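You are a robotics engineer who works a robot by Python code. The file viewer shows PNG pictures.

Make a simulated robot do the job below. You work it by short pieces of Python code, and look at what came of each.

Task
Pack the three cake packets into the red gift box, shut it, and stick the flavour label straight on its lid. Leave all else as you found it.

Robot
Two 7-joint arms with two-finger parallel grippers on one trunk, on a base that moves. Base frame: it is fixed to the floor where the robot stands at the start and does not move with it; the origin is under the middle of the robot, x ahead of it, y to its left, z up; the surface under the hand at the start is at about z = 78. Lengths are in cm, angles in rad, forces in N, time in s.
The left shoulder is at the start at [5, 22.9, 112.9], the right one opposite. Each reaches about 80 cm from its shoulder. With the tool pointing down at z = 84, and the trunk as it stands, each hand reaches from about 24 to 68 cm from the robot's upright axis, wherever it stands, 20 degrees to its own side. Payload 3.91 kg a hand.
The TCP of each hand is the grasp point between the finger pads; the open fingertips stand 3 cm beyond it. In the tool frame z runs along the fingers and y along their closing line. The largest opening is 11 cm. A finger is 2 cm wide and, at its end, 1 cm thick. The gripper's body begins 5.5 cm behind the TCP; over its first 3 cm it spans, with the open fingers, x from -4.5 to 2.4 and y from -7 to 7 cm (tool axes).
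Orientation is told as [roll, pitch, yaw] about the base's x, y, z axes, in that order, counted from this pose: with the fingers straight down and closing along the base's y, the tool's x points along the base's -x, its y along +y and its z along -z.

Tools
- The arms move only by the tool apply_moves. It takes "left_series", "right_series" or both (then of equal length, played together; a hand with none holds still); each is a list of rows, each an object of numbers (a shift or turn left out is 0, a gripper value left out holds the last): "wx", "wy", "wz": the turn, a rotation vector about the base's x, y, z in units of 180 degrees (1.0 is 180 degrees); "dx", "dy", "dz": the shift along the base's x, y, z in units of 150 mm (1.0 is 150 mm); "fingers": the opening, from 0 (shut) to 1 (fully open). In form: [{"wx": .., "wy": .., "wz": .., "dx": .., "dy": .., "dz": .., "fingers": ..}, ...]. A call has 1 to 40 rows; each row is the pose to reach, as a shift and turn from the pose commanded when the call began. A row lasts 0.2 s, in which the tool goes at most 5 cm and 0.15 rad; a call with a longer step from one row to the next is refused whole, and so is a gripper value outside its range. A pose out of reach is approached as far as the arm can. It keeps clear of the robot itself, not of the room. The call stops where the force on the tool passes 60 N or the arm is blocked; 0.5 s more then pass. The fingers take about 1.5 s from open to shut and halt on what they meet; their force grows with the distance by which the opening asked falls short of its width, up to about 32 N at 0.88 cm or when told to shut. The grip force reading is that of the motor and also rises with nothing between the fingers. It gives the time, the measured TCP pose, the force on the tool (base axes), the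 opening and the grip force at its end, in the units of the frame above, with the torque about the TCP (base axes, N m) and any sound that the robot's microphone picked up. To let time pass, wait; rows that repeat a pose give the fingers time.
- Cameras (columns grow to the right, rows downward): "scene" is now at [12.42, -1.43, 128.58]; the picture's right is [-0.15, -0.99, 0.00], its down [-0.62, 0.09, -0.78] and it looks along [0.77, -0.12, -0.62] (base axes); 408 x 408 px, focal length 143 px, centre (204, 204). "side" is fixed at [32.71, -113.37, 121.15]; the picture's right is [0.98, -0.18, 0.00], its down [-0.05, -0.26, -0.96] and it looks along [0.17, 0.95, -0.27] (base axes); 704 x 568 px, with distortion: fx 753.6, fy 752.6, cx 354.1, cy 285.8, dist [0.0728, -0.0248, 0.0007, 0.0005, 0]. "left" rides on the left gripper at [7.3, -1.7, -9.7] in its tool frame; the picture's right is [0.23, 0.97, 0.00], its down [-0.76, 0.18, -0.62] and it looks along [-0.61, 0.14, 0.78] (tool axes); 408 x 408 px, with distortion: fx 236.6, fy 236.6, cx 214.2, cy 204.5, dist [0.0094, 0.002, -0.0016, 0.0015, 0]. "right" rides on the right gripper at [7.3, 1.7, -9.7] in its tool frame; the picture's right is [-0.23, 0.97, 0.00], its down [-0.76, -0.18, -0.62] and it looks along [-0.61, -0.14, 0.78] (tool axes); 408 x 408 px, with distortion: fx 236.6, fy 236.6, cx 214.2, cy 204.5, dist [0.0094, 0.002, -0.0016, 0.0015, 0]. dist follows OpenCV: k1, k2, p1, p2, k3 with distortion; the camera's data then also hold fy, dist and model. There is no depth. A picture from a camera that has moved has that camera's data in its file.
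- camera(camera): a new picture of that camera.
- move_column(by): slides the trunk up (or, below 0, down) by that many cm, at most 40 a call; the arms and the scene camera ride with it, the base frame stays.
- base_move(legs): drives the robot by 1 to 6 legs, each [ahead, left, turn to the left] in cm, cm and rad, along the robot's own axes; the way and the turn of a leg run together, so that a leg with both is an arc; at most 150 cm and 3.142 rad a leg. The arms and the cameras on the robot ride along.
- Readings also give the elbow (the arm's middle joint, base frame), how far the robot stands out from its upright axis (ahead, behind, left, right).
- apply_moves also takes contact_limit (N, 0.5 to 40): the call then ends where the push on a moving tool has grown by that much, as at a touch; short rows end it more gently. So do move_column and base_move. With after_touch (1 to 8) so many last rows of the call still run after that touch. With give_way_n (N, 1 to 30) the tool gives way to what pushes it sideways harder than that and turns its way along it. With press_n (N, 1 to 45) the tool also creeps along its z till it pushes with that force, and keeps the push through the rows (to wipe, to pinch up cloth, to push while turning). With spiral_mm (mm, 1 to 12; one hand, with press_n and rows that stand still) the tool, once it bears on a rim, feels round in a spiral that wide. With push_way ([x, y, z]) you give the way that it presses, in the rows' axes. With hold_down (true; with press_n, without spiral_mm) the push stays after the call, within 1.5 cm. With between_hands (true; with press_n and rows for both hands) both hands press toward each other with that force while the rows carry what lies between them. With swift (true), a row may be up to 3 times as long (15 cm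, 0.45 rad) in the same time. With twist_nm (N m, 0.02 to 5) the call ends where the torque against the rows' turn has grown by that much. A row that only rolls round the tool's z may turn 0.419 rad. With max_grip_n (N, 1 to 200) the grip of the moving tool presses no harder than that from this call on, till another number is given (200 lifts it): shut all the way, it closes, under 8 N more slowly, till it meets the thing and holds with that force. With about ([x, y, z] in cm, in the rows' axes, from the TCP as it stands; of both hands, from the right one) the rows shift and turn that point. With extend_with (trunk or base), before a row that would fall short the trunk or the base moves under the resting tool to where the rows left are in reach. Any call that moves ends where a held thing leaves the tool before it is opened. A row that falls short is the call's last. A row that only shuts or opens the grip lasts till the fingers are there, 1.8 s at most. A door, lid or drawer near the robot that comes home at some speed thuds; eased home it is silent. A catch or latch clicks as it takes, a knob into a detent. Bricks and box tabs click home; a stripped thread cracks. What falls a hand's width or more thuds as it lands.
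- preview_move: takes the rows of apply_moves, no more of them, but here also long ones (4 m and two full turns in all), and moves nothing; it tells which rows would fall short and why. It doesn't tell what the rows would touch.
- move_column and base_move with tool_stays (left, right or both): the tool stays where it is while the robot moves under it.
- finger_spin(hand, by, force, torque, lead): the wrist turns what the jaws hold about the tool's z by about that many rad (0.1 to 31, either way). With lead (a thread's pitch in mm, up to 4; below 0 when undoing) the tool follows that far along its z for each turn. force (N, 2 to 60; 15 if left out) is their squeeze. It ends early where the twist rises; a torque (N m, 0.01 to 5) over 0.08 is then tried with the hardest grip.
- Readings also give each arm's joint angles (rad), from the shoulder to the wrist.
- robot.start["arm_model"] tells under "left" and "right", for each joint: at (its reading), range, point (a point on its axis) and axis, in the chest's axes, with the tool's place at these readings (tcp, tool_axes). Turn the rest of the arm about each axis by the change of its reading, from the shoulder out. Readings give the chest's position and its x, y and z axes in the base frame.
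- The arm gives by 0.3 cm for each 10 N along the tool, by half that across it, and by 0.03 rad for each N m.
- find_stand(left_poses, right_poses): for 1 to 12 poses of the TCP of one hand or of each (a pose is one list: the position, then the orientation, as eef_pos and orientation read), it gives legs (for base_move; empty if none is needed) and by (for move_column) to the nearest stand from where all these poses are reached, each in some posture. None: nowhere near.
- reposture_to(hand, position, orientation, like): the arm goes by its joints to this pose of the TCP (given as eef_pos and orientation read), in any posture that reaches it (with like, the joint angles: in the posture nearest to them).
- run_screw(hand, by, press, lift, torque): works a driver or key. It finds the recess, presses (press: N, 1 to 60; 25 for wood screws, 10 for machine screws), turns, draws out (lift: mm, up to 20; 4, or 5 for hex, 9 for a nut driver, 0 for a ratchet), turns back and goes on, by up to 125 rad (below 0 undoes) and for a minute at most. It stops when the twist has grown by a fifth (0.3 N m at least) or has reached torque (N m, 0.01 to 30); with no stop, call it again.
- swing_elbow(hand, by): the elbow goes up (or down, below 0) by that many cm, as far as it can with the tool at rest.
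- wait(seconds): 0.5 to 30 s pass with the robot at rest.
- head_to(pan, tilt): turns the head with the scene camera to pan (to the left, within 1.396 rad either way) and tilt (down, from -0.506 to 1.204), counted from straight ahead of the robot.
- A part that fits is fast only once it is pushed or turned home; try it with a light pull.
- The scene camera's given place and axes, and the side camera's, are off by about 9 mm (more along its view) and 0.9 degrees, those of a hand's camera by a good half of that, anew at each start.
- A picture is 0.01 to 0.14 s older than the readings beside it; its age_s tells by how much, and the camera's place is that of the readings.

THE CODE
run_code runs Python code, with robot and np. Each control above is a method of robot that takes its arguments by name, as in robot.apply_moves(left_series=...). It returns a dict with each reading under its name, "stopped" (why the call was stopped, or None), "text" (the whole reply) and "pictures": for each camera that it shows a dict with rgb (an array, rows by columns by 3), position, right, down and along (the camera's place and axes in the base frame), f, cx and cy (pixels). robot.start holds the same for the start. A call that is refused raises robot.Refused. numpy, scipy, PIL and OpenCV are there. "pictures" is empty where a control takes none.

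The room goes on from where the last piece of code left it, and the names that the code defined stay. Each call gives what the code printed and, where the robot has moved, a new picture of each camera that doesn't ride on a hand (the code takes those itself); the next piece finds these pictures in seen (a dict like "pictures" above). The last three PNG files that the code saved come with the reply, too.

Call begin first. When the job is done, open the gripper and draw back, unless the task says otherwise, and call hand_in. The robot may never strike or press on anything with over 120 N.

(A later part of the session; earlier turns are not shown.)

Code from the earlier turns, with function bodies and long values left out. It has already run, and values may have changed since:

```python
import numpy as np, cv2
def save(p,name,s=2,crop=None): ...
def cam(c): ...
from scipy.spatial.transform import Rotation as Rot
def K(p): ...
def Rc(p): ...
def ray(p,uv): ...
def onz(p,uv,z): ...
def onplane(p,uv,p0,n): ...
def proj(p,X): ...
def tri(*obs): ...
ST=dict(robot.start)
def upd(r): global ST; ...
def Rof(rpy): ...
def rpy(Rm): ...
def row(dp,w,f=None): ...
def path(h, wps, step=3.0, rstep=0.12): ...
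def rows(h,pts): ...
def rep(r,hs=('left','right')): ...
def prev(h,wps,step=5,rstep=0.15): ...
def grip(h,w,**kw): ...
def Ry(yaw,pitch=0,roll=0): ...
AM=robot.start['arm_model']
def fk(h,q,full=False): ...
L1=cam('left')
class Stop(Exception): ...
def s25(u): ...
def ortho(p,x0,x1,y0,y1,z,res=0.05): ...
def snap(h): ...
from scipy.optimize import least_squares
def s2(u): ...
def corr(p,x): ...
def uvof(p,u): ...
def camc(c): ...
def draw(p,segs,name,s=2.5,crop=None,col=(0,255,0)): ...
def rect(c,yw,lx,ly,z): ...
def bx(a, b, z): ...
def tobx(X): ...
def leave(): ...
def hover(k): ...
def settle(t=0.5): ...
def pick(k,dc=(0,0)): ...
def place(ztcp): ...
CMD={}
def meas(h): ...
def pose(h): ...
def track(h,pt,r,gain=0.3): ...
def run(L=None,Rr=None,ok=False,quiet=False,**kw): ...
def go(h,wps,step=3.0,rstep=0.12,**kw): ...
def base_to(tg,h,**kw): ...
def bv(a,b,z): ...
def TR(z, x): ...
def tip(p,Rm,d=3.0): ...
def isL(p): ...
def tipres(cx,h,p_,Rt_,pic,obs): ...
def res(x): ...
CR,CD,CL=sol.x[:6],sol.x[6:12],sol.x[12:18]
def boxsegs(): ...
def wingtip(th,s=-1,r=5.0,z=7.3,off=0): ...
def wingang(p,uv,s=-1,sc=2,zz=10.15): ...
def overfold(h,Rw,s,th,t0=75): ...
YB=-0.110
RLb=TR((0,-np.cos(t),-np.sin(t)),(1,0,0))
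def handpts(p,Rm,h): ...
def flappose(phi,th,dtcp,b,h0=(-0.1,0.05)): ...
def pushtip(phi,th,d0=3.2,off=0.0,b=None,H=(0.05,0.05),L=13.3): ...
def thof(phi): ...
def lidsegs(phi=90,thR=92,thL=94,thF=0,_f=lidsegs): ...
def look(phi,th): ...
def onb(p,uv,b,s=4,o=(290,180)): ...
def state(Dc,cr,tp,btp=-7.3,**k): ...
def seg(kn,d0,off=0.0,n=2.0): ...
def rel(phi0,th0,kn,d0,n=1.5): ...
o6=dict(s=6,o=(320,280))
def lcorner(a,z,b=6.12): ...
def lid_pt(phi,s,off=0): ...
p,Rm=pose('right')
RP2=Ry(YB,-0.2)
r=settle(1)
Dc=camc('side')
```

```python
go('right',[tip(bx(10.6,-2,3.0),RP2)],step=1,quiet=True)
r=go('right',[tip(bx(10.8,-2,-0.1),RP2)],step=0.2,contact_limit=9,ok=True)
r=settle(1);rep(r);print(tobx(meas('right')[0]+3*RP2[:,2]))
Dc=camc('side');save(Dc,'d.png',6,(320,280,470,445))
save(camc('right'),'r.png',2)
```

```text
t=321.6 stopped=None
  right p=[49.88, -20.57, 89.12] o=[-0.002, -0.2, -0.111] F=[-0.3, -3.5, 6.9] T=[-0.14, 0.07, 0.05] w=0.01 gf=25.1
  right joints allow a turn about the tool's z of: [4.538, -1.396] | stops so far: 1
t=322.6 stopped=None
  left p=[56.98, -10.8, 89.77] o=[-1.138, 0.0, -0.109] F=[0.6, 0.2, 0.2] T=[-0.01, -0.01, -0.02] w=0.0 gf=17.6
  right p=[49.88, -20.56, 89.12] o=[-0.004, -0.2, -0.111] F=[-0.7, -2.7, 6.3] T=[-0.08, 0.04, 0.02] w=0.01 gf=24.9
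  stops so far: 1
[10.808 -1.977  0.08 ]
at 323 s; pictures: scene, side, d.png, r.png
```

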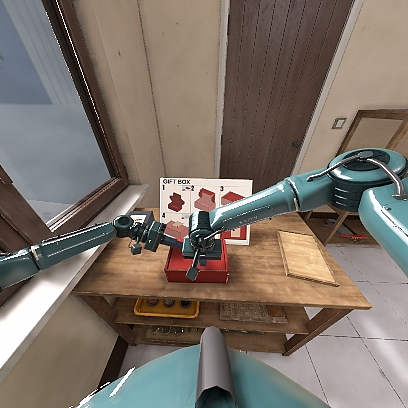

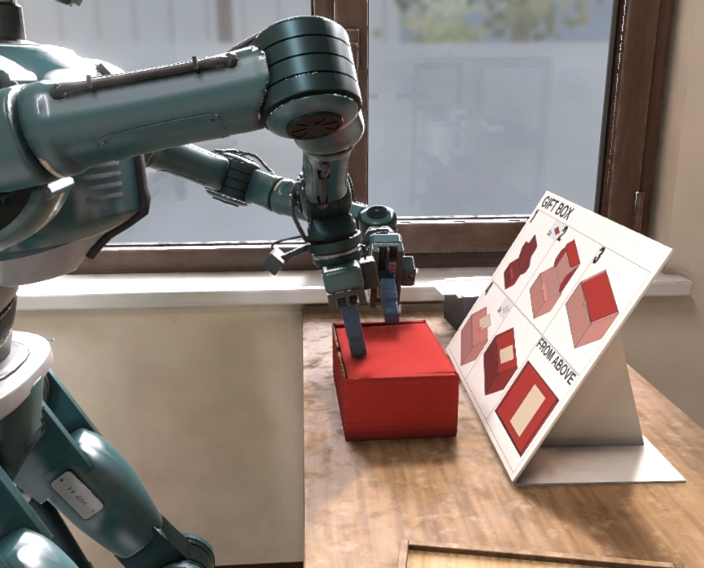

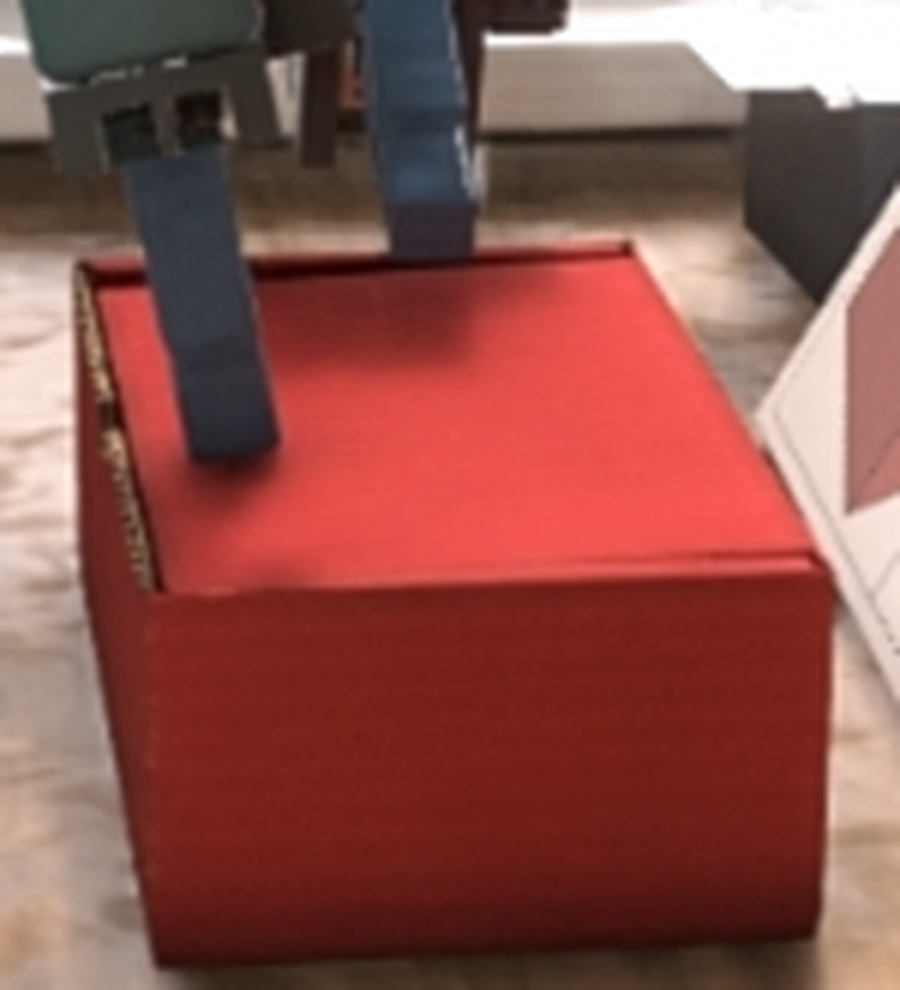

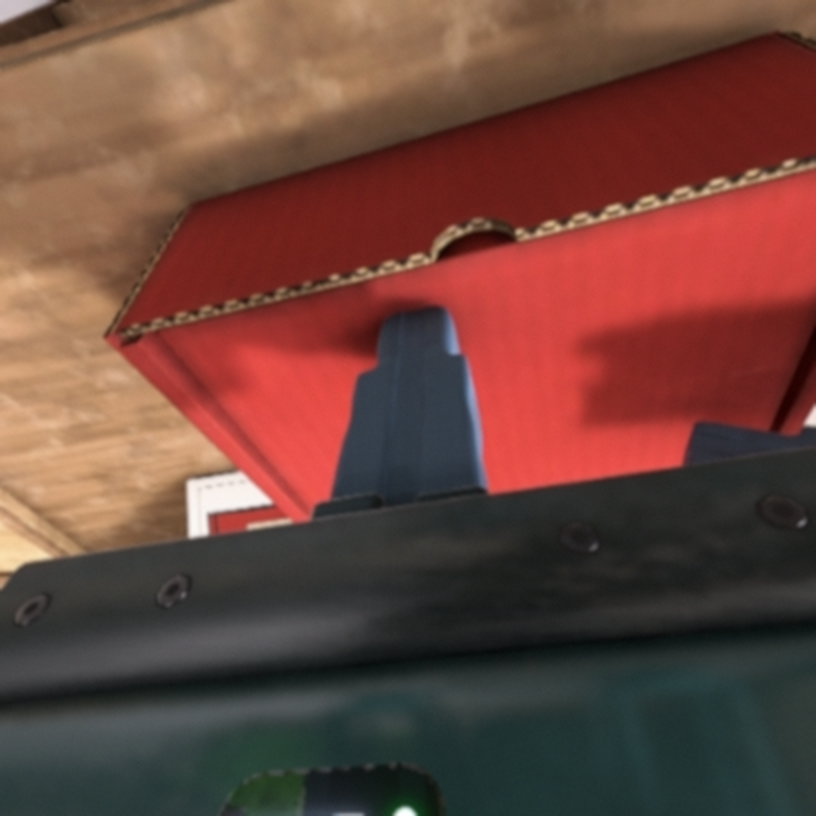

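```python
go('left',[lcorner(6,5,8)],step=1.5,quiet=True)
go('right',[tip(bx(10.8,-2,1.2),RP2)],step=0.2,quiet=True)
go('right',[tip(bx(11,-2,6),RP2)],step=1.5,quiet=True)
r=settle(4);rep(r)
Dc=camc('side');save(Dc,'d.png',6,(320,280,470,445))
save(camc('right'),'r.png',2)
```

```text
t=330.6 stopped=None
  left p=[57.4, -9.13, 93.19] o=[-1.137, 0.0, -0.111] F=[-0.2, -0.6, 0.1] T=[-0.01, 0.03, 0.01] w=0.0 gf=17.1
  right p=[49.7, -20.74, 94.97] o=[0.0, -0.2, -0.111] F=[-0.2, 0.1, 0.5] T=[-0.05, -0.03, 0.0] w=0.01 gf=25.2
  stops so far: 1
at 331 s; pictures: scene, side, d.png, r.png
```

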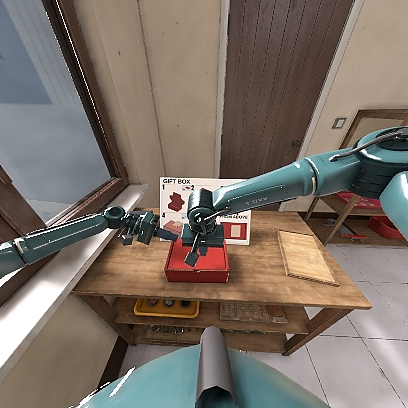

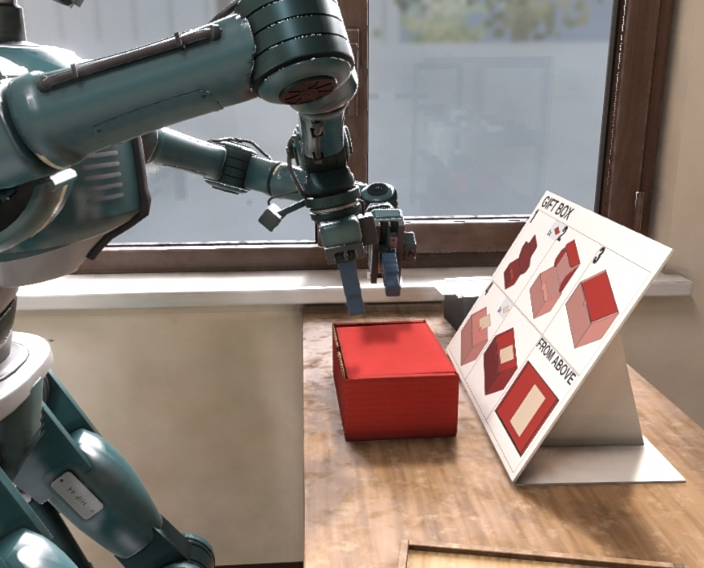

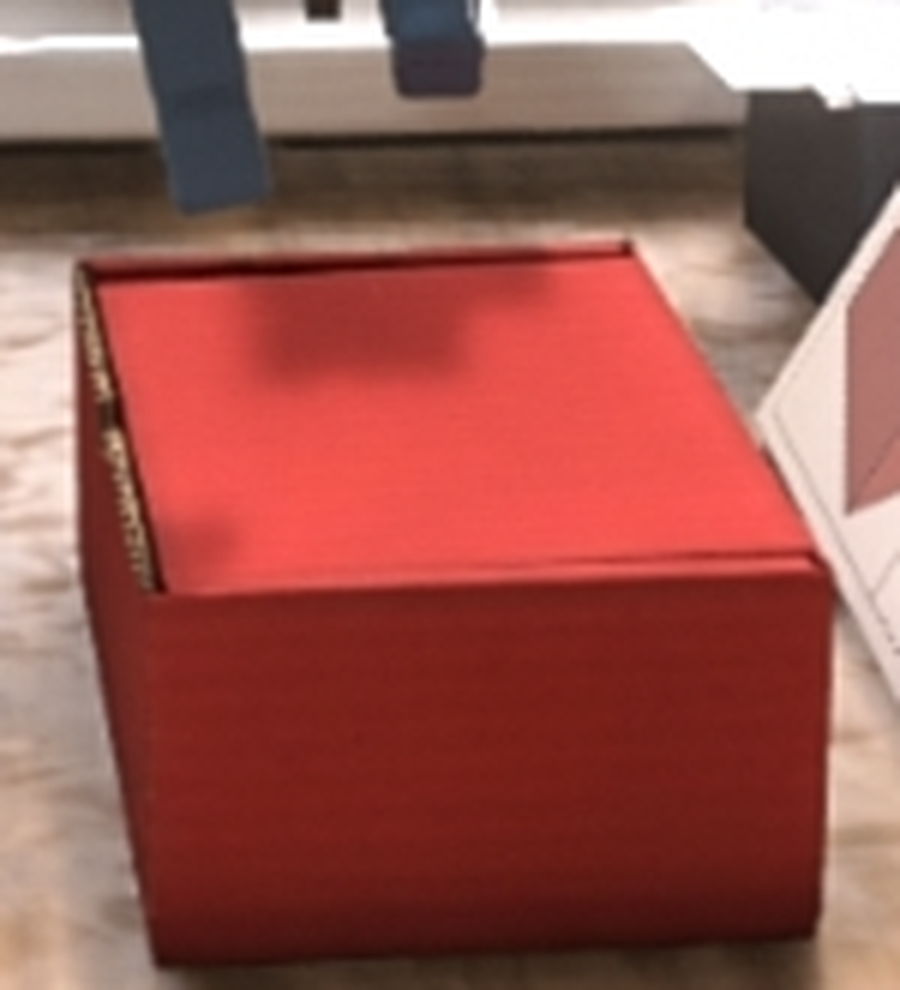

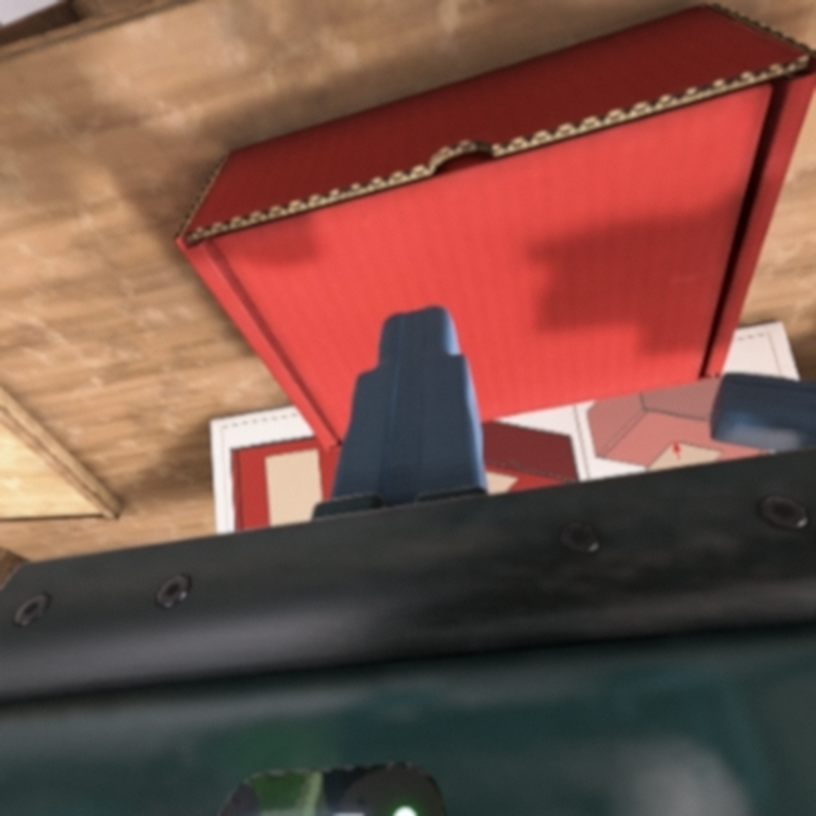

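```python
go('right',[(bx(8,-10,12),Ry(YB,-0.4),11),(bx(0,-15,7),Ry(YB+0.1,-0.65),11)]);settle()
C1=camc('right');save(C1,'r.png',2.5)
go('left',[(bx(6,22,12),TR((-0.3,-0.3,-0.9),(1,0,0)),9),(bx(1,31,8),Ry(YB,-0.5),9)]);settle()
print(ST['left_elbow'],ST['left_joint angles'])
L2=camc('left');save(L2,'l.png',2.5)
```

```text
t=332.8 stopped=None
  right p=[59.76, -34.72, 93.05] o=[0.004, -0.648, -0.012] F=[0.2, 0.8, -0.6] T=[-0.02, 0.02, -0.02] w=10.99 gf=0.0
  right joints allow a turn about the tool's z of: [5.411, -1.745] | stops so far: 1
t=336.0 stopped=None
  left p=[63.95, 11.06, 94.12] o=[0.008, -0.502, -0.116] F=[0.6, -0.7, 0.1] T=[0.02, 0.01, -0.04] w=9.02 gf=0.1
  left joints allow a turn about the tool's z of: [3.665, -2.269] | stops so far: 1
[31.85, 30.73, 113.18] [1.412, 1.211, -1.513, 1.852, 1.161, -1.108, 0.726]
at 337 s; pictures: scene, side, r.png, l.png
```

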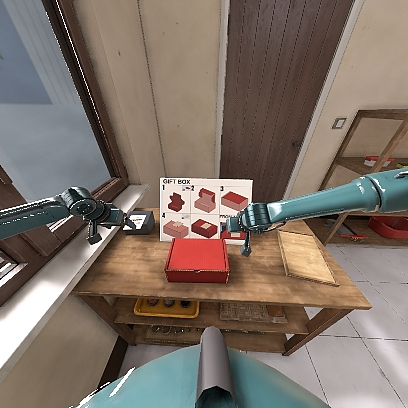

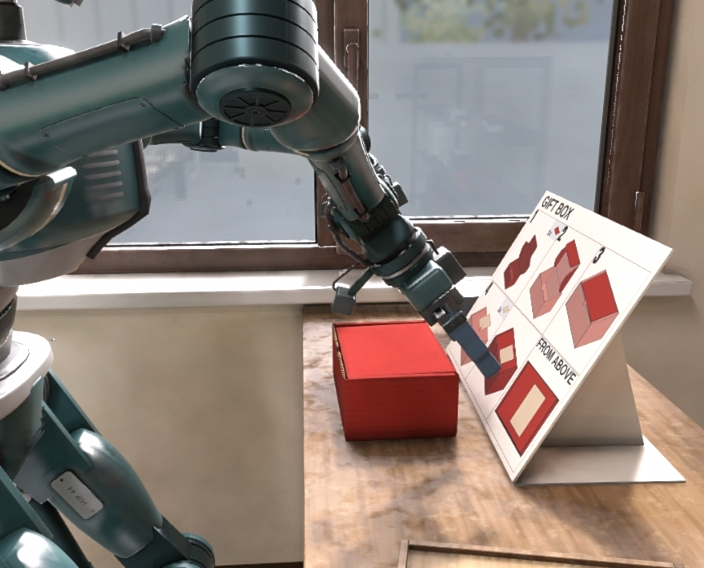

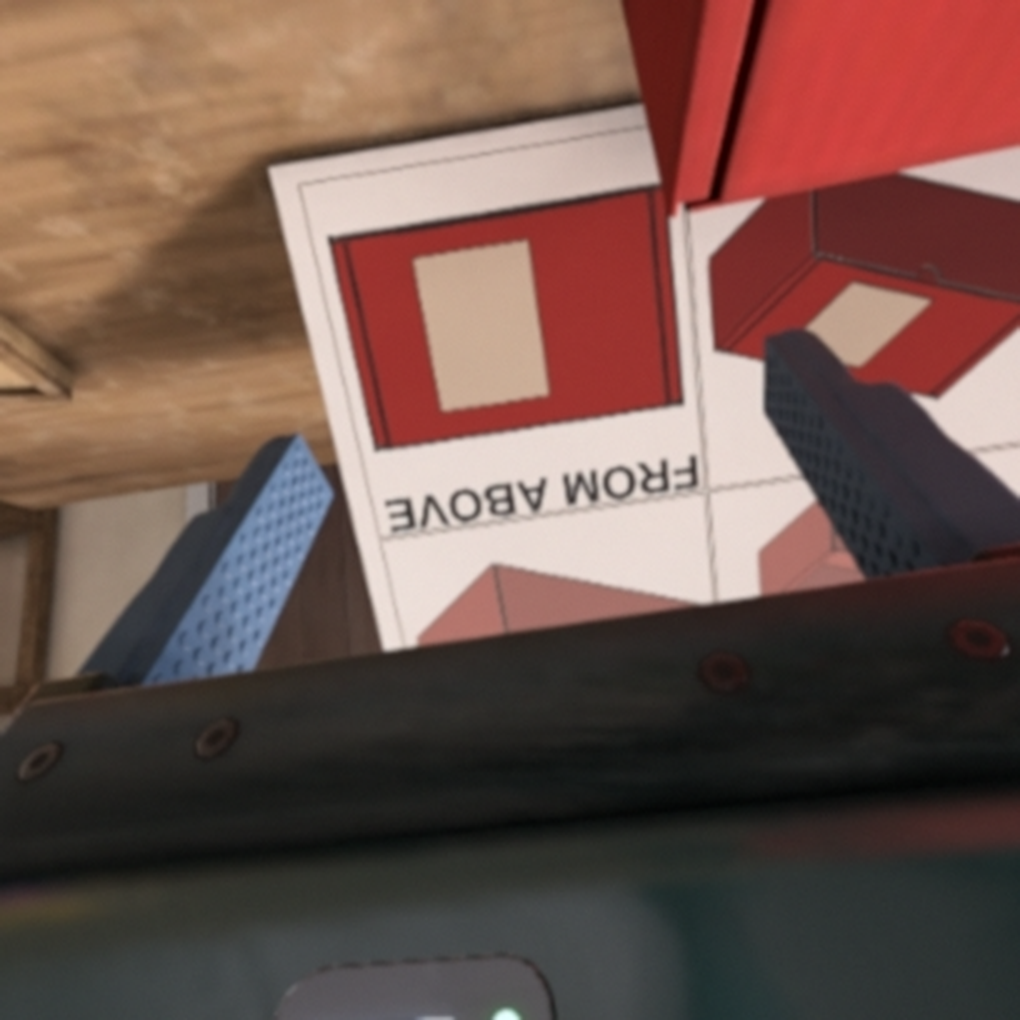

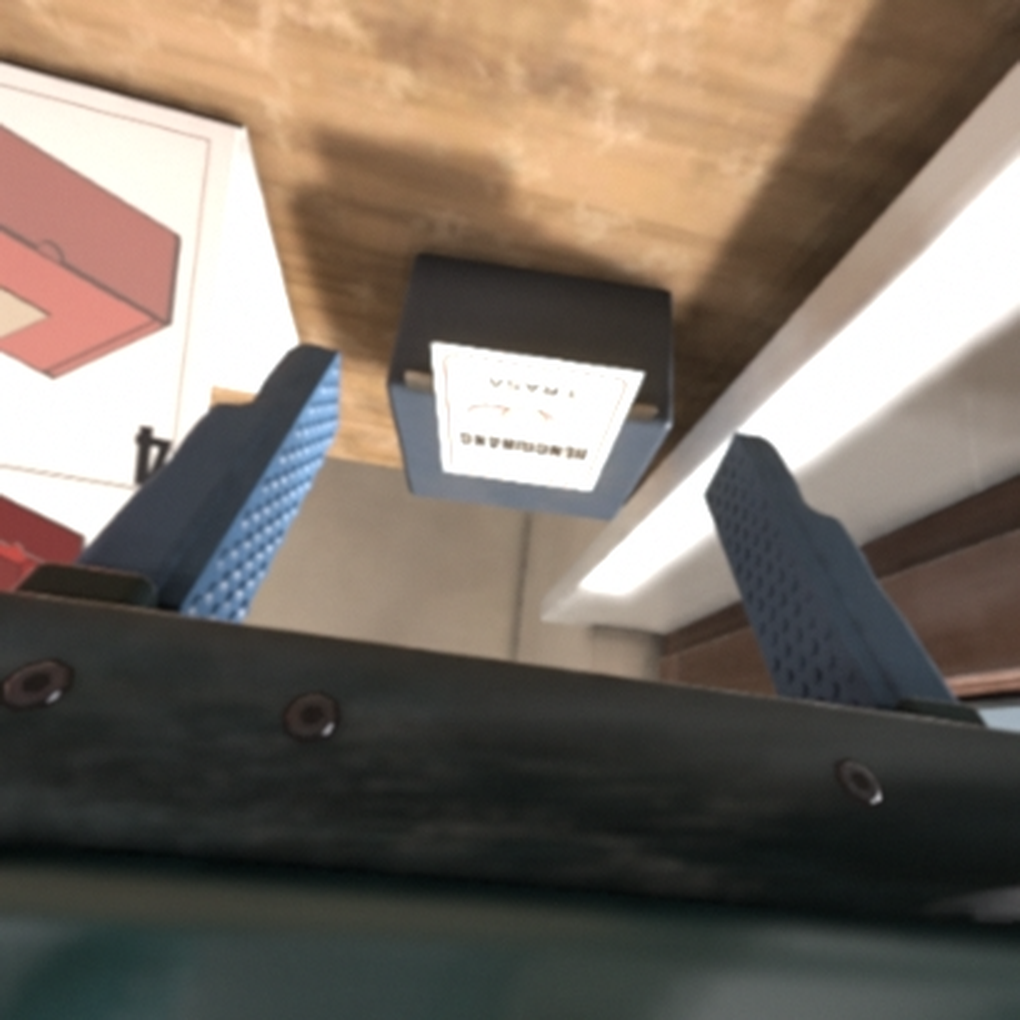

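```python
src=np.float32([[330,237],[662,183],[683,404],[378,450]])
dst=np.float32([[13.9,-10.87],[13.9,10.87],[0,10.87],[0,-10.87]])
Hh=cv2.getPerspectiveTransform(src,dst)
lc=cv2.perspectiveTransform(np.float32([[[413,258],[528,239],[550,396],[442,412]]]),Hh)[0];print(lc,lc.mean(0))
go('left',[(bx(-9,31,8),Ry(YB,-0.15),9)]);settle()
L3=camc('left');save(L3,'l3.png',2.5);print(ST['left_elbow'])
go('left',[(bx(1,27,7),Ry(YB,-0.5),9),(bx(2,28,2.5),Ry(YB+0.3,-0.75),9)]);settle()
L4=camc('left');save(L4,'l4.png',2.5);print(ST['left_elbow'])
```

```text
[[11.889 -5.793]
 [11.919  1.863]
 [ 1.89   1.768]
 [ 1.92  -5.863]] [ 6.905 -2.006]
t=337.8 stopped=None
  left p=[73.69, 10.0, 94.04] o=[-0.004, -0.149, -0.109] F=[-0.6, 1.2, -0.4] T=[0.03, 0.01, -0.02] w=9.02 gf=0.0
  left joints allow a turn about the tool's z of: [3.142, -2.618] | stops so far: 1
[42.41, 20.27, 113.11]
t=340.2 stopped=None
  left p=[62.59, 8.24, 88.56] o=[-0.004, -0.75, 0.191] F=[0.2, 0.6, -0.8] T=[-0.01, -0.02, -0.01] w=9.02 gf=0.2
  left joints allow a turn about the tool's z of: [4.887, -2.967] | stops so far: 1
[32.97, 29.65, 110.42]
at 341 s; pictures: scene, side, l3.png, l4.png
```

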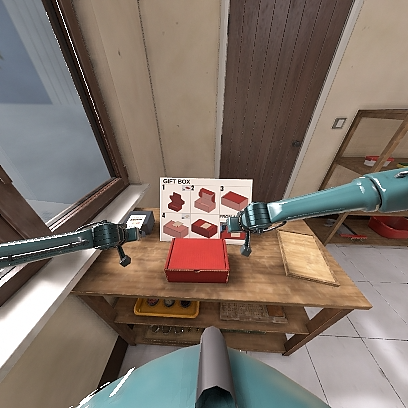

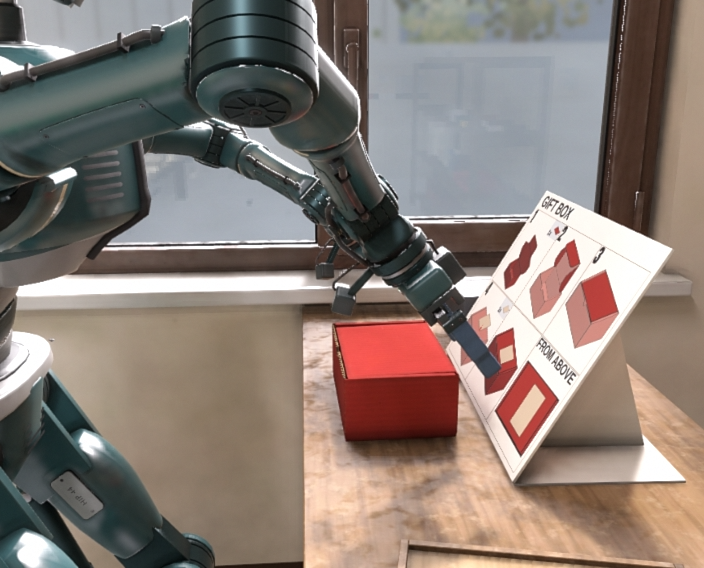

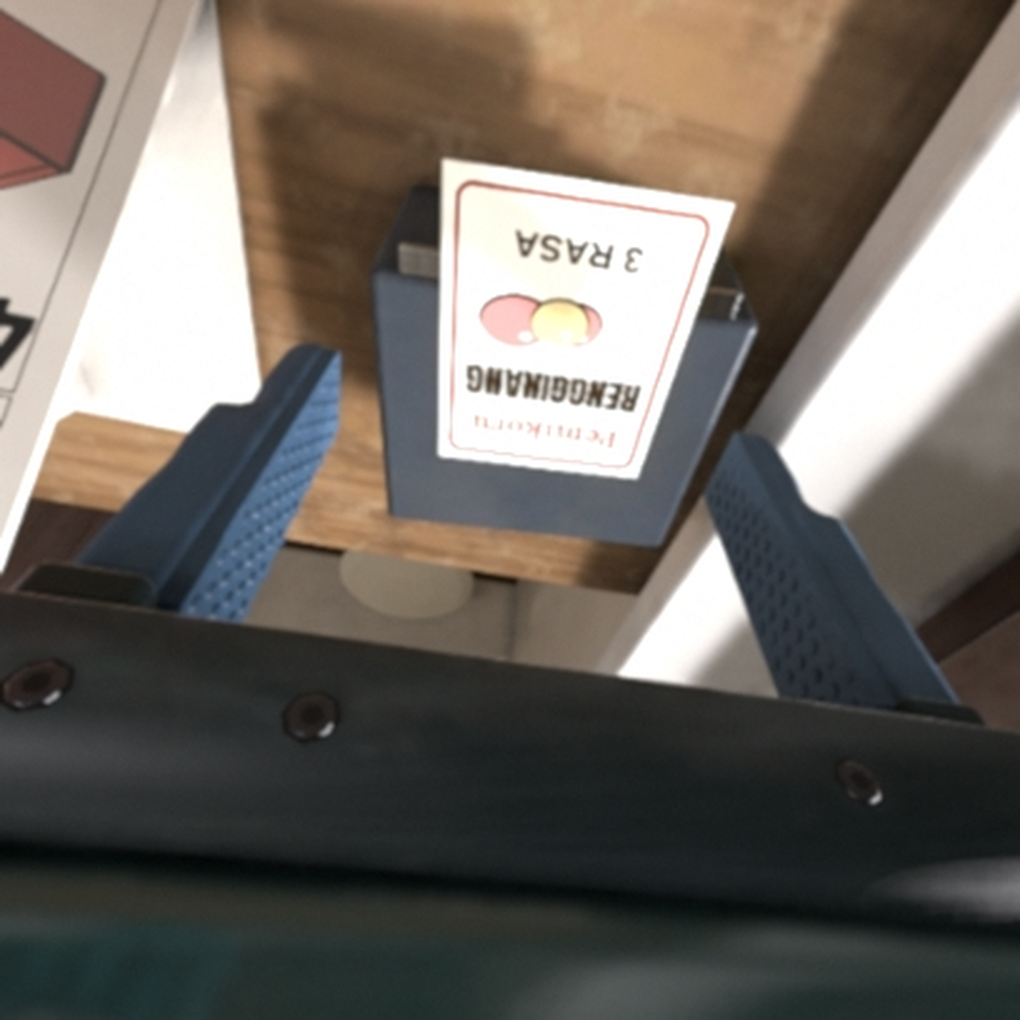

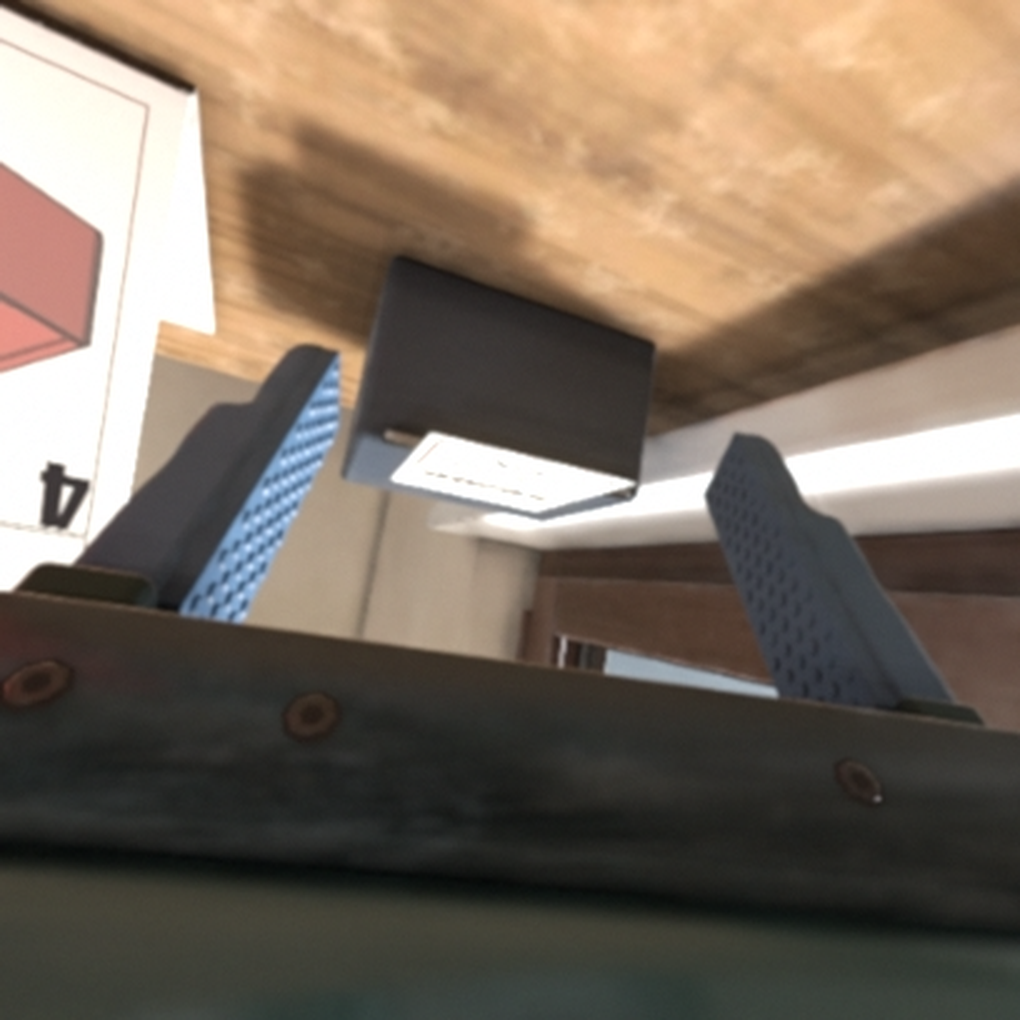

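```python
L1c=corr(L1,CL)
LO={'FR':[(L2,(431,342)),(L3,(441,158)),(L4,(430,432)),(L1c,(440,250))],
'FL':[(L2,(645,372)),(L3,(736,203)),(L4,(635,482)),(L1c,(650,318))],
'BR':[(L2,(442,472)),(L3,(438,455)),(L4,(390,481)),(L1c,(402,414))],
'BL':[(L2,(591,491)),(L3,(638,478)),(L4,(535,513)),(L1c,(555,455))],
'dFRt':[(L2,(389,380)),(L3,(373,272)),(L1c,(368,297))],
'dFLt':[(L2,(672,422)),(L3,(757,325))],
'dBRt':[(L2,(412,493)),(L3,(391,514)),(L4,(342,476)),(L1c,(357,440))],
'dBLt':[(L2,(611,519)),(L3,(661,545)),(L1c,(556,492))],
'dFRb':[(L2,(418,255)),(L3,(414,187)),(L4,(396,257)),(L1c,(407,174))],
'dFLb':[(L2,(670,292)),(L4,(654,343)),(L1c,(654,262))],
'barR':[(L2,(404,371)),(L3,(399,243)),(L4,(386,431)),(L1c,(394,285))]}
LP={}
for k,v in LO.items():
    X,e=tri(*[(p,s25(u)) for p,u in v]);LP[k]=X;print(k,X,tobx(X).round(2),e)
print(np.linalg.norm(LP['FR']-LP['FL']),np.linalg.norm(LP['FR']-LP['BR']),np.linalg.norm(LP['FL']-LP['BL']))
print('sill',[tobx(onz(L3,s25(u),z)) for u in [(1020,95),(620,672)] for z in (86,88)])
print(tri((L2,s25((580,585))),(L4,s25((485,518))),(L1c,s25((500,572)))), tri((L2,s25((543,617))),(L4,s25((430,527))),(L1c,s25((447,611)))))
```

```text
FR [70.31  6.83 85.49] [-5.9  27.49 -0.61] [0.04, 0.07, 0.11, 0.01]
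FL [70.45 14.48 85.45] [-5.2  35.11 -0.65] [0.06, 0.12, 0.15, 0.05]
BR [80.2   6.65 85.55] [-15.75  28.4   -0.55] [0.03, 0.11, 0.08, 0.06]
BL [80.3  14.25 85.59] [-15.01  35.96  -0.51] [0.04, 0.13, 0.19, 0.03]
dFRt [73.78  4.73 84.96] [-9.58 25.78 -1.14] [0.08, 0.08, 0.16]
dFLt [73.83 16.56 85.15] [-8.33 37.55 -0.95] [0.03, 0.03]
dBRt [84.3   4.57 85.09] [-20.05  26.78  -1.01] [0.06, 0.1, 0.15, 0.01]
dBLt [84.39 16.09 85.25] [-18.87  38.24  -0.85] [0.07, 0.32, 0.35]
dFRb [73.58  4.78 78.23] [-9.37 25.81 -7.87] [0.05, 0.1, 0.1, 0.05]
dFLb [73.96 16.35 78.01] [-8.48 37.35 -8.09] [0.08, 0.1, 0.06]
barR [72.69  5.56 85.18] [-8.4  26.49 -0.92] [0.03, 0.09, 0.05, 0.07]
7.651385495451135 9.891819852787455 9.853679515795097
sill [array([-1.581, 40.062, -0.1  ]), array([-1.46 , 38.732,  1.9  ]), array([-28.719,  39.971,  -0.1  ]), array([-25.244,  38.652,   1.9  ])]
(array([105.51,  17.55,  82.77]), [0.17, 0.23, 0.07]) (array([121.39,  15.36,  82.57]), [0.17, 0.08, 0.1])
at 341 s; pictures: none, as the robot has not moved
```

```python
go('right',[(bx(8,-17,13),Ry(YB,-0.4),0),(bx(14,-28,14),Ry(YB,-0.3),0)],quiet=True)
YL=-0.021
def RH(yaw,down=0.0):
    z=np.array([np.cos(yaw)*np.cos(down),np.sin(yaw)*np.cos(down),-np.sin(down)]);x=np.array([np.sin(yaw),-np.cos(yaw),0])
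    return np.array([x,np.cross(z,x),z]).T
LF=np.array([70.38,10.65,85.47]);eL=np.array([np.cos(YL),np.sin(YL),0])
wp=[((62,9,94),Ry(0.1,-0.85),3),((62,10,94),RH(YL,0.6),3),(LF-eL*6+[0,0,3],RH(YL,0.1),3),(LF-eL*5,RH(YL,0.0),3)]
prev('left',wp+[(LF-eL*1.2,)])
go('left',wp[:2]);print(ST['left_elbow'],ST['left_joint angles'])
assert ST['left_elbow'][1]<35
go('left',wp[2:3]);print(ST['left_elbow'],ST['left_joint angles'])
labsegs=[[LP['FR'],LP['FL'],LP['BL'],LP['BR'],LP['FR']]]
settle();draw(camc('left'),labsegs,'l.png',2.5)
```

```text
every row is in reach
t=346.8 stopped=None
  left p=[61.98, 10.04, 94.04] o=[-0.97, 0.001, 1.551] F=[0.2, 0.3, 0.4] T=[0.01, 0.04, -0.01] w=2.97 gf=0.1
  left joints allow a turn about the tool's z of: [6.283, -0.175] | stops so far: 1
[27.11, 32.63, 110.92] [1.061, 1.337, -1.374, 2.143, 0.351, -0.923, 2.908]
t=348.5 stopped=None
  left p=[64.34, 10.82, 88.45] o=[-1.464, -0.005, 1.546] F=[0.4, 0.1, 0.5] T=[0.0, 0.0, -0.01] w=2.97 gf=0.1
  left joints allow a turn about the tool's z of: [6.283, -2.094] | stops so far: 1
[19.15, 25.85, 93.03] [-0.042, 0.808, -0.316, 1.887, -0.688, -0.532, 3.03]
at 349 s; pictures: scene, side, l.png
```

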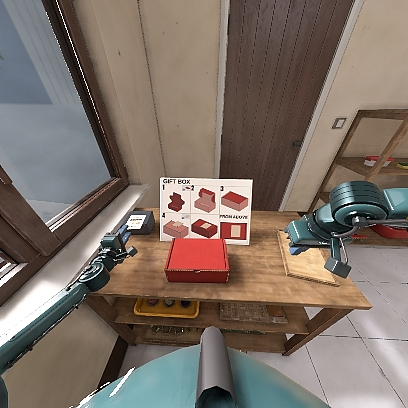

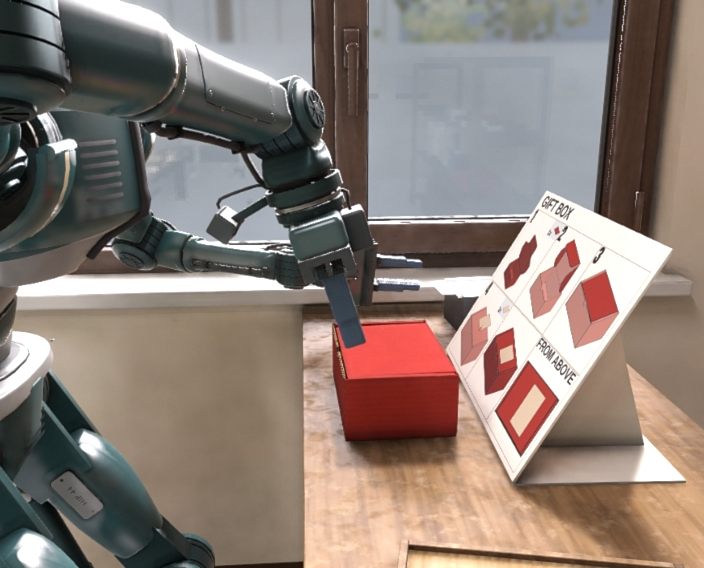

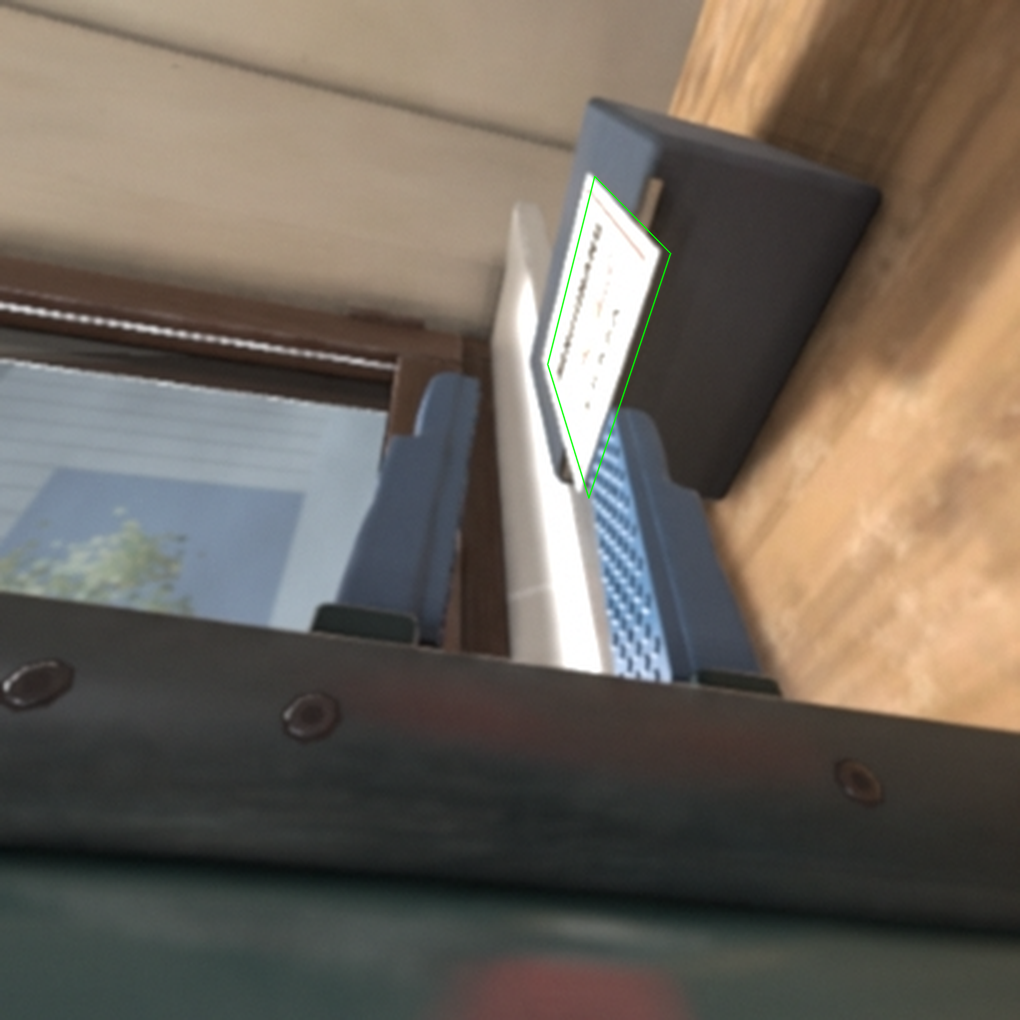

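```python
def ik(h,p,Rm,q0,w=0.02,chest=None):
    rng=np.array(AM[h]['range'])
    old=ST['chest position']
    if chest is not None: ST['chest position']=chest
    def f(q):
        pp,RR=fk(h,q);return np.r_[(pp-p),20*Rot.from_matrix(RR@Rm.T).as_rotvec(),w*(q-q0)]
    q0=np.clip(np.array(q0,float),rng[:,0]+1e-3,rng[:,1]-1e-3)
    s=least_squares(f,q0,bounds=(rng[:,0],rng[:,1]))
    el=fk(h,s.x,True)[2][3];ST['chest position']=old
    return s.x,np.linalg.norm(f(s.x)[:6]),el,np.min(np.minimum(s.x-rng[:,0],rng[:,1]-s.x))
def sols(h,p,Rm,n=40,chest=None,seed=0):
    rng=np.array(AM[h]['range']);g=np.random.default_rng(seed);out=[]
    for i in range(n):
        q,e,el,m=ik(h,p,Rm,g.uniform(rng[:,0],rng[:,1]),chest=chest)
        if e<0.1 and m>0.15: out.append((m,q,el))
    for m,q,el in sorted(out,key=lambda t:-t[0])[:10]: print(round(m,2),q.round(2),el.round(1))
print('pick, camera right');sols('left',LF-eL*1.2,RH(YL))
Rfl=RH(YL)@Rot.from_rotvec([0,0,np.pi]).as_matrix()
print('pick, camera left');sols('left',LF-eL*1.2,Rfl)
ch=bx(63,-4,0);ch[2]=113.5
print('place, camera right');sols('left',bx(13.3,-2,2.3),RH(YB,0.2),chest=ch)
print('place, camera left');sols('left',bx(13.3,-2,2.3),RH(YB,0.2)@Rot.from_rotvec([0,0,np.pi]).as_matrix(),chest=ch)
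```

```text
pick, camera right
0.86 [ 0.23  0.82 -0.64  1.58  2.    0.58  0.44] [24.9 25.  93.8]
0.81 [ 0.37  0.91 -0.88  1.58  2.05  0.7   0.54] [27.  26.6 96.6]
0.75 [ 0.55  0.98 -1.16  1.58  2.11  0.81  0.64] [29.2 27.5 99.4]
0.69 [ 1.02  1.   -1.82  1.58 -0.89 -1.03 -2.32] [ 34.   27.3 105. ]
0.67 [ 0.99  1.   -1.77  1.58 -0.9  -1.02 -2.33] [ 33.7  27.4 104.6]
0.67 [ 0.83  1.01 -1.55  1.58  2.19  0.95  0.75] [ 32.1  27.7 102.8]
0.66 [ 0.04  0.26  0.07  1.58 -0.03 -0.08  1.86] [20.1 11.8 85.2]
0.64 [ 0.04  0.24  0.09  1.58  0.23 -0.08  1.58] [20.1 11.3 85.1]
0.63 [ 0.05  0.22  0.11  1.58  0.41 -0.08  1.38] [20.1 10.8 85. ]
0.62 [ 0.86  1.01 -1.59  1.58 -0.94 -0.96 -2.38] [ 32.3  27.6 103.1]
pick, camera left
0.93 [ 0.09  0.61 -0.31  1.58 -1.18 -0.36  0.24] [22.1 20.9 89.6]
0.93 [ 0.56  0.98 -1.18  1.58 -1.03 -0.82  0.64] [29.3 27.5 99.5]
0.93 [ 0.72  1.01 -1.4   1.58 -0.98 -0.9   0.71] [ 31.   27.7 101.5]
0.93 [ 0.71  1.01 -1.39  1.58 -0.98 -0.9   0.7 ] [ 30.9  27.7 101.5]
0.78 [ 0.04  0.38 -0.05  1.58 -0.94 -0.14 -0.25] [20.4 15.1 86.3]
0.64 [ 0.04  0.24  0.1   1.58  0.25 -0.08 -1.59] [20.1 11.2 85.1]
0.59 [ 0.05  0.19  0.15  1.58  0.73 -0.11 -2.12] [20.2  9.7 84.7]
0.48 [ 1.2   0.96 -2.08  1.58 -0.82 -1.12  0.91] [ 36.1  26.4 107.2]
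0.4 [0.04 0.33 0.01 1.58 2.44 0.1  2.6 ] [20.2 13.7 85.8]
0.18 [ 0.05  0.22  0.11  1.58 -2.68  0.09  1.33] [20.1 10.7 84.9]
place, camera right
place, camera left
at 349 s; pictures: none, as the robot has not moved
```

```python
for a_,b_ in[(63,-4),(63,-14),(68,-14),(68,-20),(72,-14)]:
    ch=bx(a_,b_,0);ch[2]=113.5
    for nm,Rm in(('camR',RH(YB,0.2)),):
        for q0 in([0.6,0.5,-1.2,1.8,2.2,1.2,0.7],[0.2,0.1,-0.6,1.8,2.2,1.2,0.7]):
            q,e,el,m=ik('left',bx(13.3,-2,2.3),Rm,q0,chest=ch);print(a_,b_,nm,q.round(2),round(e,2),tobx(el).round(1),round(m,2))
```

```text
63 -4 camR [ 0.73  0.34 -1.4   1.86  2.56  1.44 -0.1 ] 10.31 [37.9 27.5  5.4] 0.3
63 -4 camR [ 0.42  0.24 -1.07  1.86  2.39  1.24 -0.36] 10.31 [44.6 24.5 -0.1] 0.47
63 -14 camR [ 0.72  0.67 -1.38  2.04  2.59  1.31 -0.02] 14.29 [40.9 26.6  8.5] 0.27
63 -14 camR [ 0.38  0.55 -0.99  2.04  2.5   1.14 -0.29] 14.29 [46.9 23.8  2.5] 0.36
68 -14 camR [ 0.8   0.62 -1.37  1.88  2.66  1.21 -0.  ] 18.2 [43.8 25.4  9.4] 0.2
68 -14 camR [ 0.49  0.51 -0.98  1.88  2.58  1.06 -0.28] 18.2 [48.9 22.6  3.4] 0.28
68 -20 camR [ 0.79  0.8  -1.35  1.93  2.67  1.1   0.06] 22.04 [46.3 23.8 11.6] 0.19
68 -20 camR [ 0.46  0.69 -0.94  1.93  2.63  0.97 -0.22] 22.04 [50.8 21.4  5.6] 0.23
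72 -14 camR [ 0.86  0.58 -1.36  1.74  2.71  1.12  0.01] 21.65 [46.2 24.1 10.1] 0.15
72 -14 camR [ 0.58  0.47 -0.98  1.74  2.62  0.99 -0.27] 21.65 [50.6 21.5  4.2] 0.24
at 349 s; pictures: none, as the robot has not moved
```

```python
def ik(h,p,Rm,q0,w=0.02,chest=None):
    rng=np.array(AM[h]['range'])
    old=ST['chest position']
    if chest is not None: ST['chest position']=chest
    def f(q):
        pp,RR=fk(h,q);return np.r_[(pp-p),20*Rot.from_matrix(RR@Rm.T).as_rotvec(),w*(q-q0)]
    q0=np.clip(np.array(q0,float),rng[:,0]+1e-3,rng[:,1]-1e-3)
    s=least_squares(f,q0,bounds=(rng[:,0],rng[:,1]))
    el=fk(h,s.x,True)[2][3];e=np.linalg.norm(f(s.x)[:6]);ST['chest position']=old
    return s.x,e,el,np.min(np.minimum(s.x-rng[:,0],rng[:,1]-s.x))
go('left',[((63,9,100),RH(YL,0.1))]);print(ST['left_elbow'],ST['left_joint angles'])
pT=np.array([64,8,99.]);RT=RH(YL,0.05)
q,e,el,m=ik('left',pT,RT,[0.8,1.0,-1.2,1.9,2.3,0.8,0.5]);print(q,e,el,m)
q1=np.array(ST['left_joint angles'])
for s in np.linspace(0,1,9):
    p_,R_,pts=fk('left',q1+(q-q1)*s,True);print(p_.round(1),(p_+R_@np.array([7.3,-1.7,-9.7])).round(1),pts[3].round(1))
```

```text
t=350.3 stopped=None
  left p=[63.01, 8.89, 100.08] o=[-1.465, -0.003, 1.553] F=[-0.1, -0.5, 0.3] T=[0.03, 0.04, -0.03] w=2.97 gf=0.1
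  left joints allow a turn about the tool's z of: [6.283, -1.745] | stops so far: 1
[20.76, 25.97, 93.56] [0.012, 0.812, -0.147, 2.194, -0.175, -0.78, 2.529]
[ 0.794  1.253 -1.243  2.132  2.629  0.981  0.237] 2.4568413151639252e-05 [ 27.721  31.818 107.435] 0.23359140367027154
[ 63.    8.9 100. ] [ 53.4   1.8 102.7] [20.6 26.  93.5]
[62.   0.3 99.6] [ 50.4  -2.8 102.4] [22.6 26.8 94.9]
[ 59.3  -5.9 100.7] [ 47.3  -5.3 102.9] [24.4 27.5 96.4]
[ 57.   -9.2 103. ] [ 45.2  -6.1 104. ] [25.8 28.3 98.2]
[ 56.2  -9.8 105.4] [ 44.5  -6.1 105.3] [ 26.8  29.  100. ]
[ 57.5  -8.  106.9] [ 45.6  -5.5 106.1] [ 27.6  29.7 101.9]
[ 60.3  -4.3 106.5] [ 48.   -4.4 106.1] [ 28.   30.4 103.8]
[ 63.    1.2 103.7] [ 51.3  -2.4 104.5] [ 28.   31.1 105.7]
[64.  8. 99.] [ 54.2   0.9 101.2] [ 27.7  31.8 107.4]
at 350 s; pictures: scene, side
```

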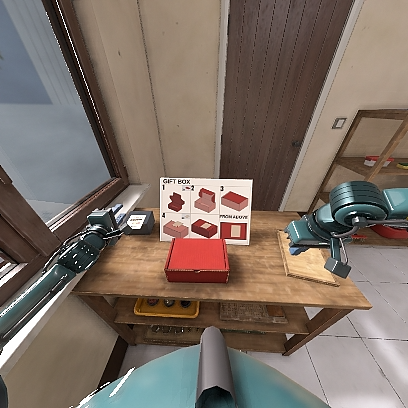

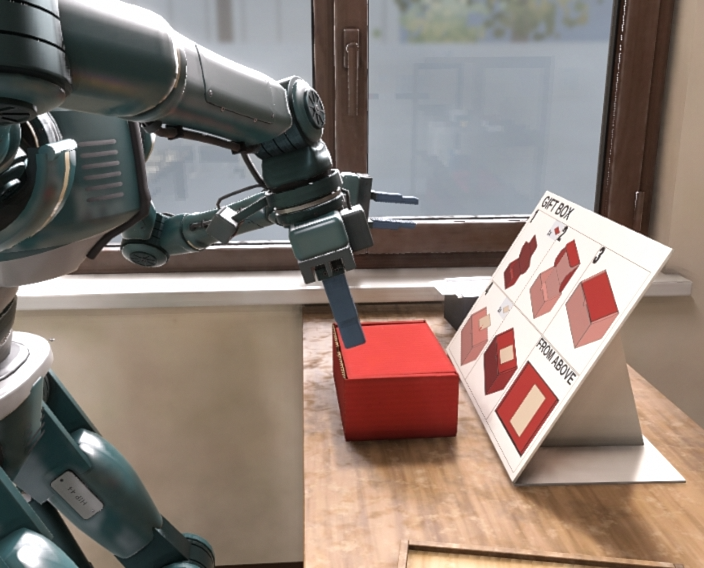

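```python
r=upd(robot.reposture_to(hand='left',position=pT.tolist(),orientation=rpy(RT).tolist(),like=q.tolist()));CMD.clear();rep(r,('left',));print(ST['left_elbow'],ST['left_joint angles'])
assert not r['stopped']
settle()
go('left',[(LF-eL*6+[0,0,3],RH(YL,0.05),3)]);print(ST['left_elbow'],ST['left_joint angles'])
assert ST['left_elbow'][2]>95
go('left',[(LF-eL*4.5+[0,0,0.1],RH(YL,0.0),3)],step=1);print(ST['left_elbow'],ST['left_joint angles'])
settle();L5=camc('left');draw(L5,labsegs,'l.png',2.5)
```

```text
t=354.3 stopped=None
  left p=[64.09, 8.05, 98.95] o=[-1.524, 0.001, 1.547] F=[1.3, -0.2, -0.6] T=[-0.01, -0.03, -0.02] w=2.97 gf=0.0
  stops so far: 1
[27.22, 31.83, 107.15] [0.749, 1.248, -1.192, 2.128, 2.625, 0.969, 0.227]
t=356.0 stopped=None
  left p=[64.1, 10.76, 88.46] o=[-1.52, 0.001, 1.548] F=[-1.0, -0.1, 0.4] T=[0.0, 0.01, -0.01] w=2.97 gf=0.1
  left joints allow a turn about the tool's z of: [3.665, -3.84] | stops so far: 1
[27.42, 30.71, 103.47] [0.607, 1.164, -1.285, 1.874, 2.281, 0.93, 0.539]
t=357.3 stopped=None
  left p=[65.85, 10.81, 85.69] o=[-1.562, 0.003, 1.552] F=[0.3, 0.5, 0.2] T=[-0.01, 0.01, -0.01] w=2.97 gf=0.0
  left joints allow a turn about the tool's z of: [3.84, -4.014] | stops so far: 1
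[28.45, 29.14, 101.07] [0.583, 1.066, -1.285, 1.712, 2.147, 0.925, 0.648]
at 358 s; pictures: scene, side, l.png
```

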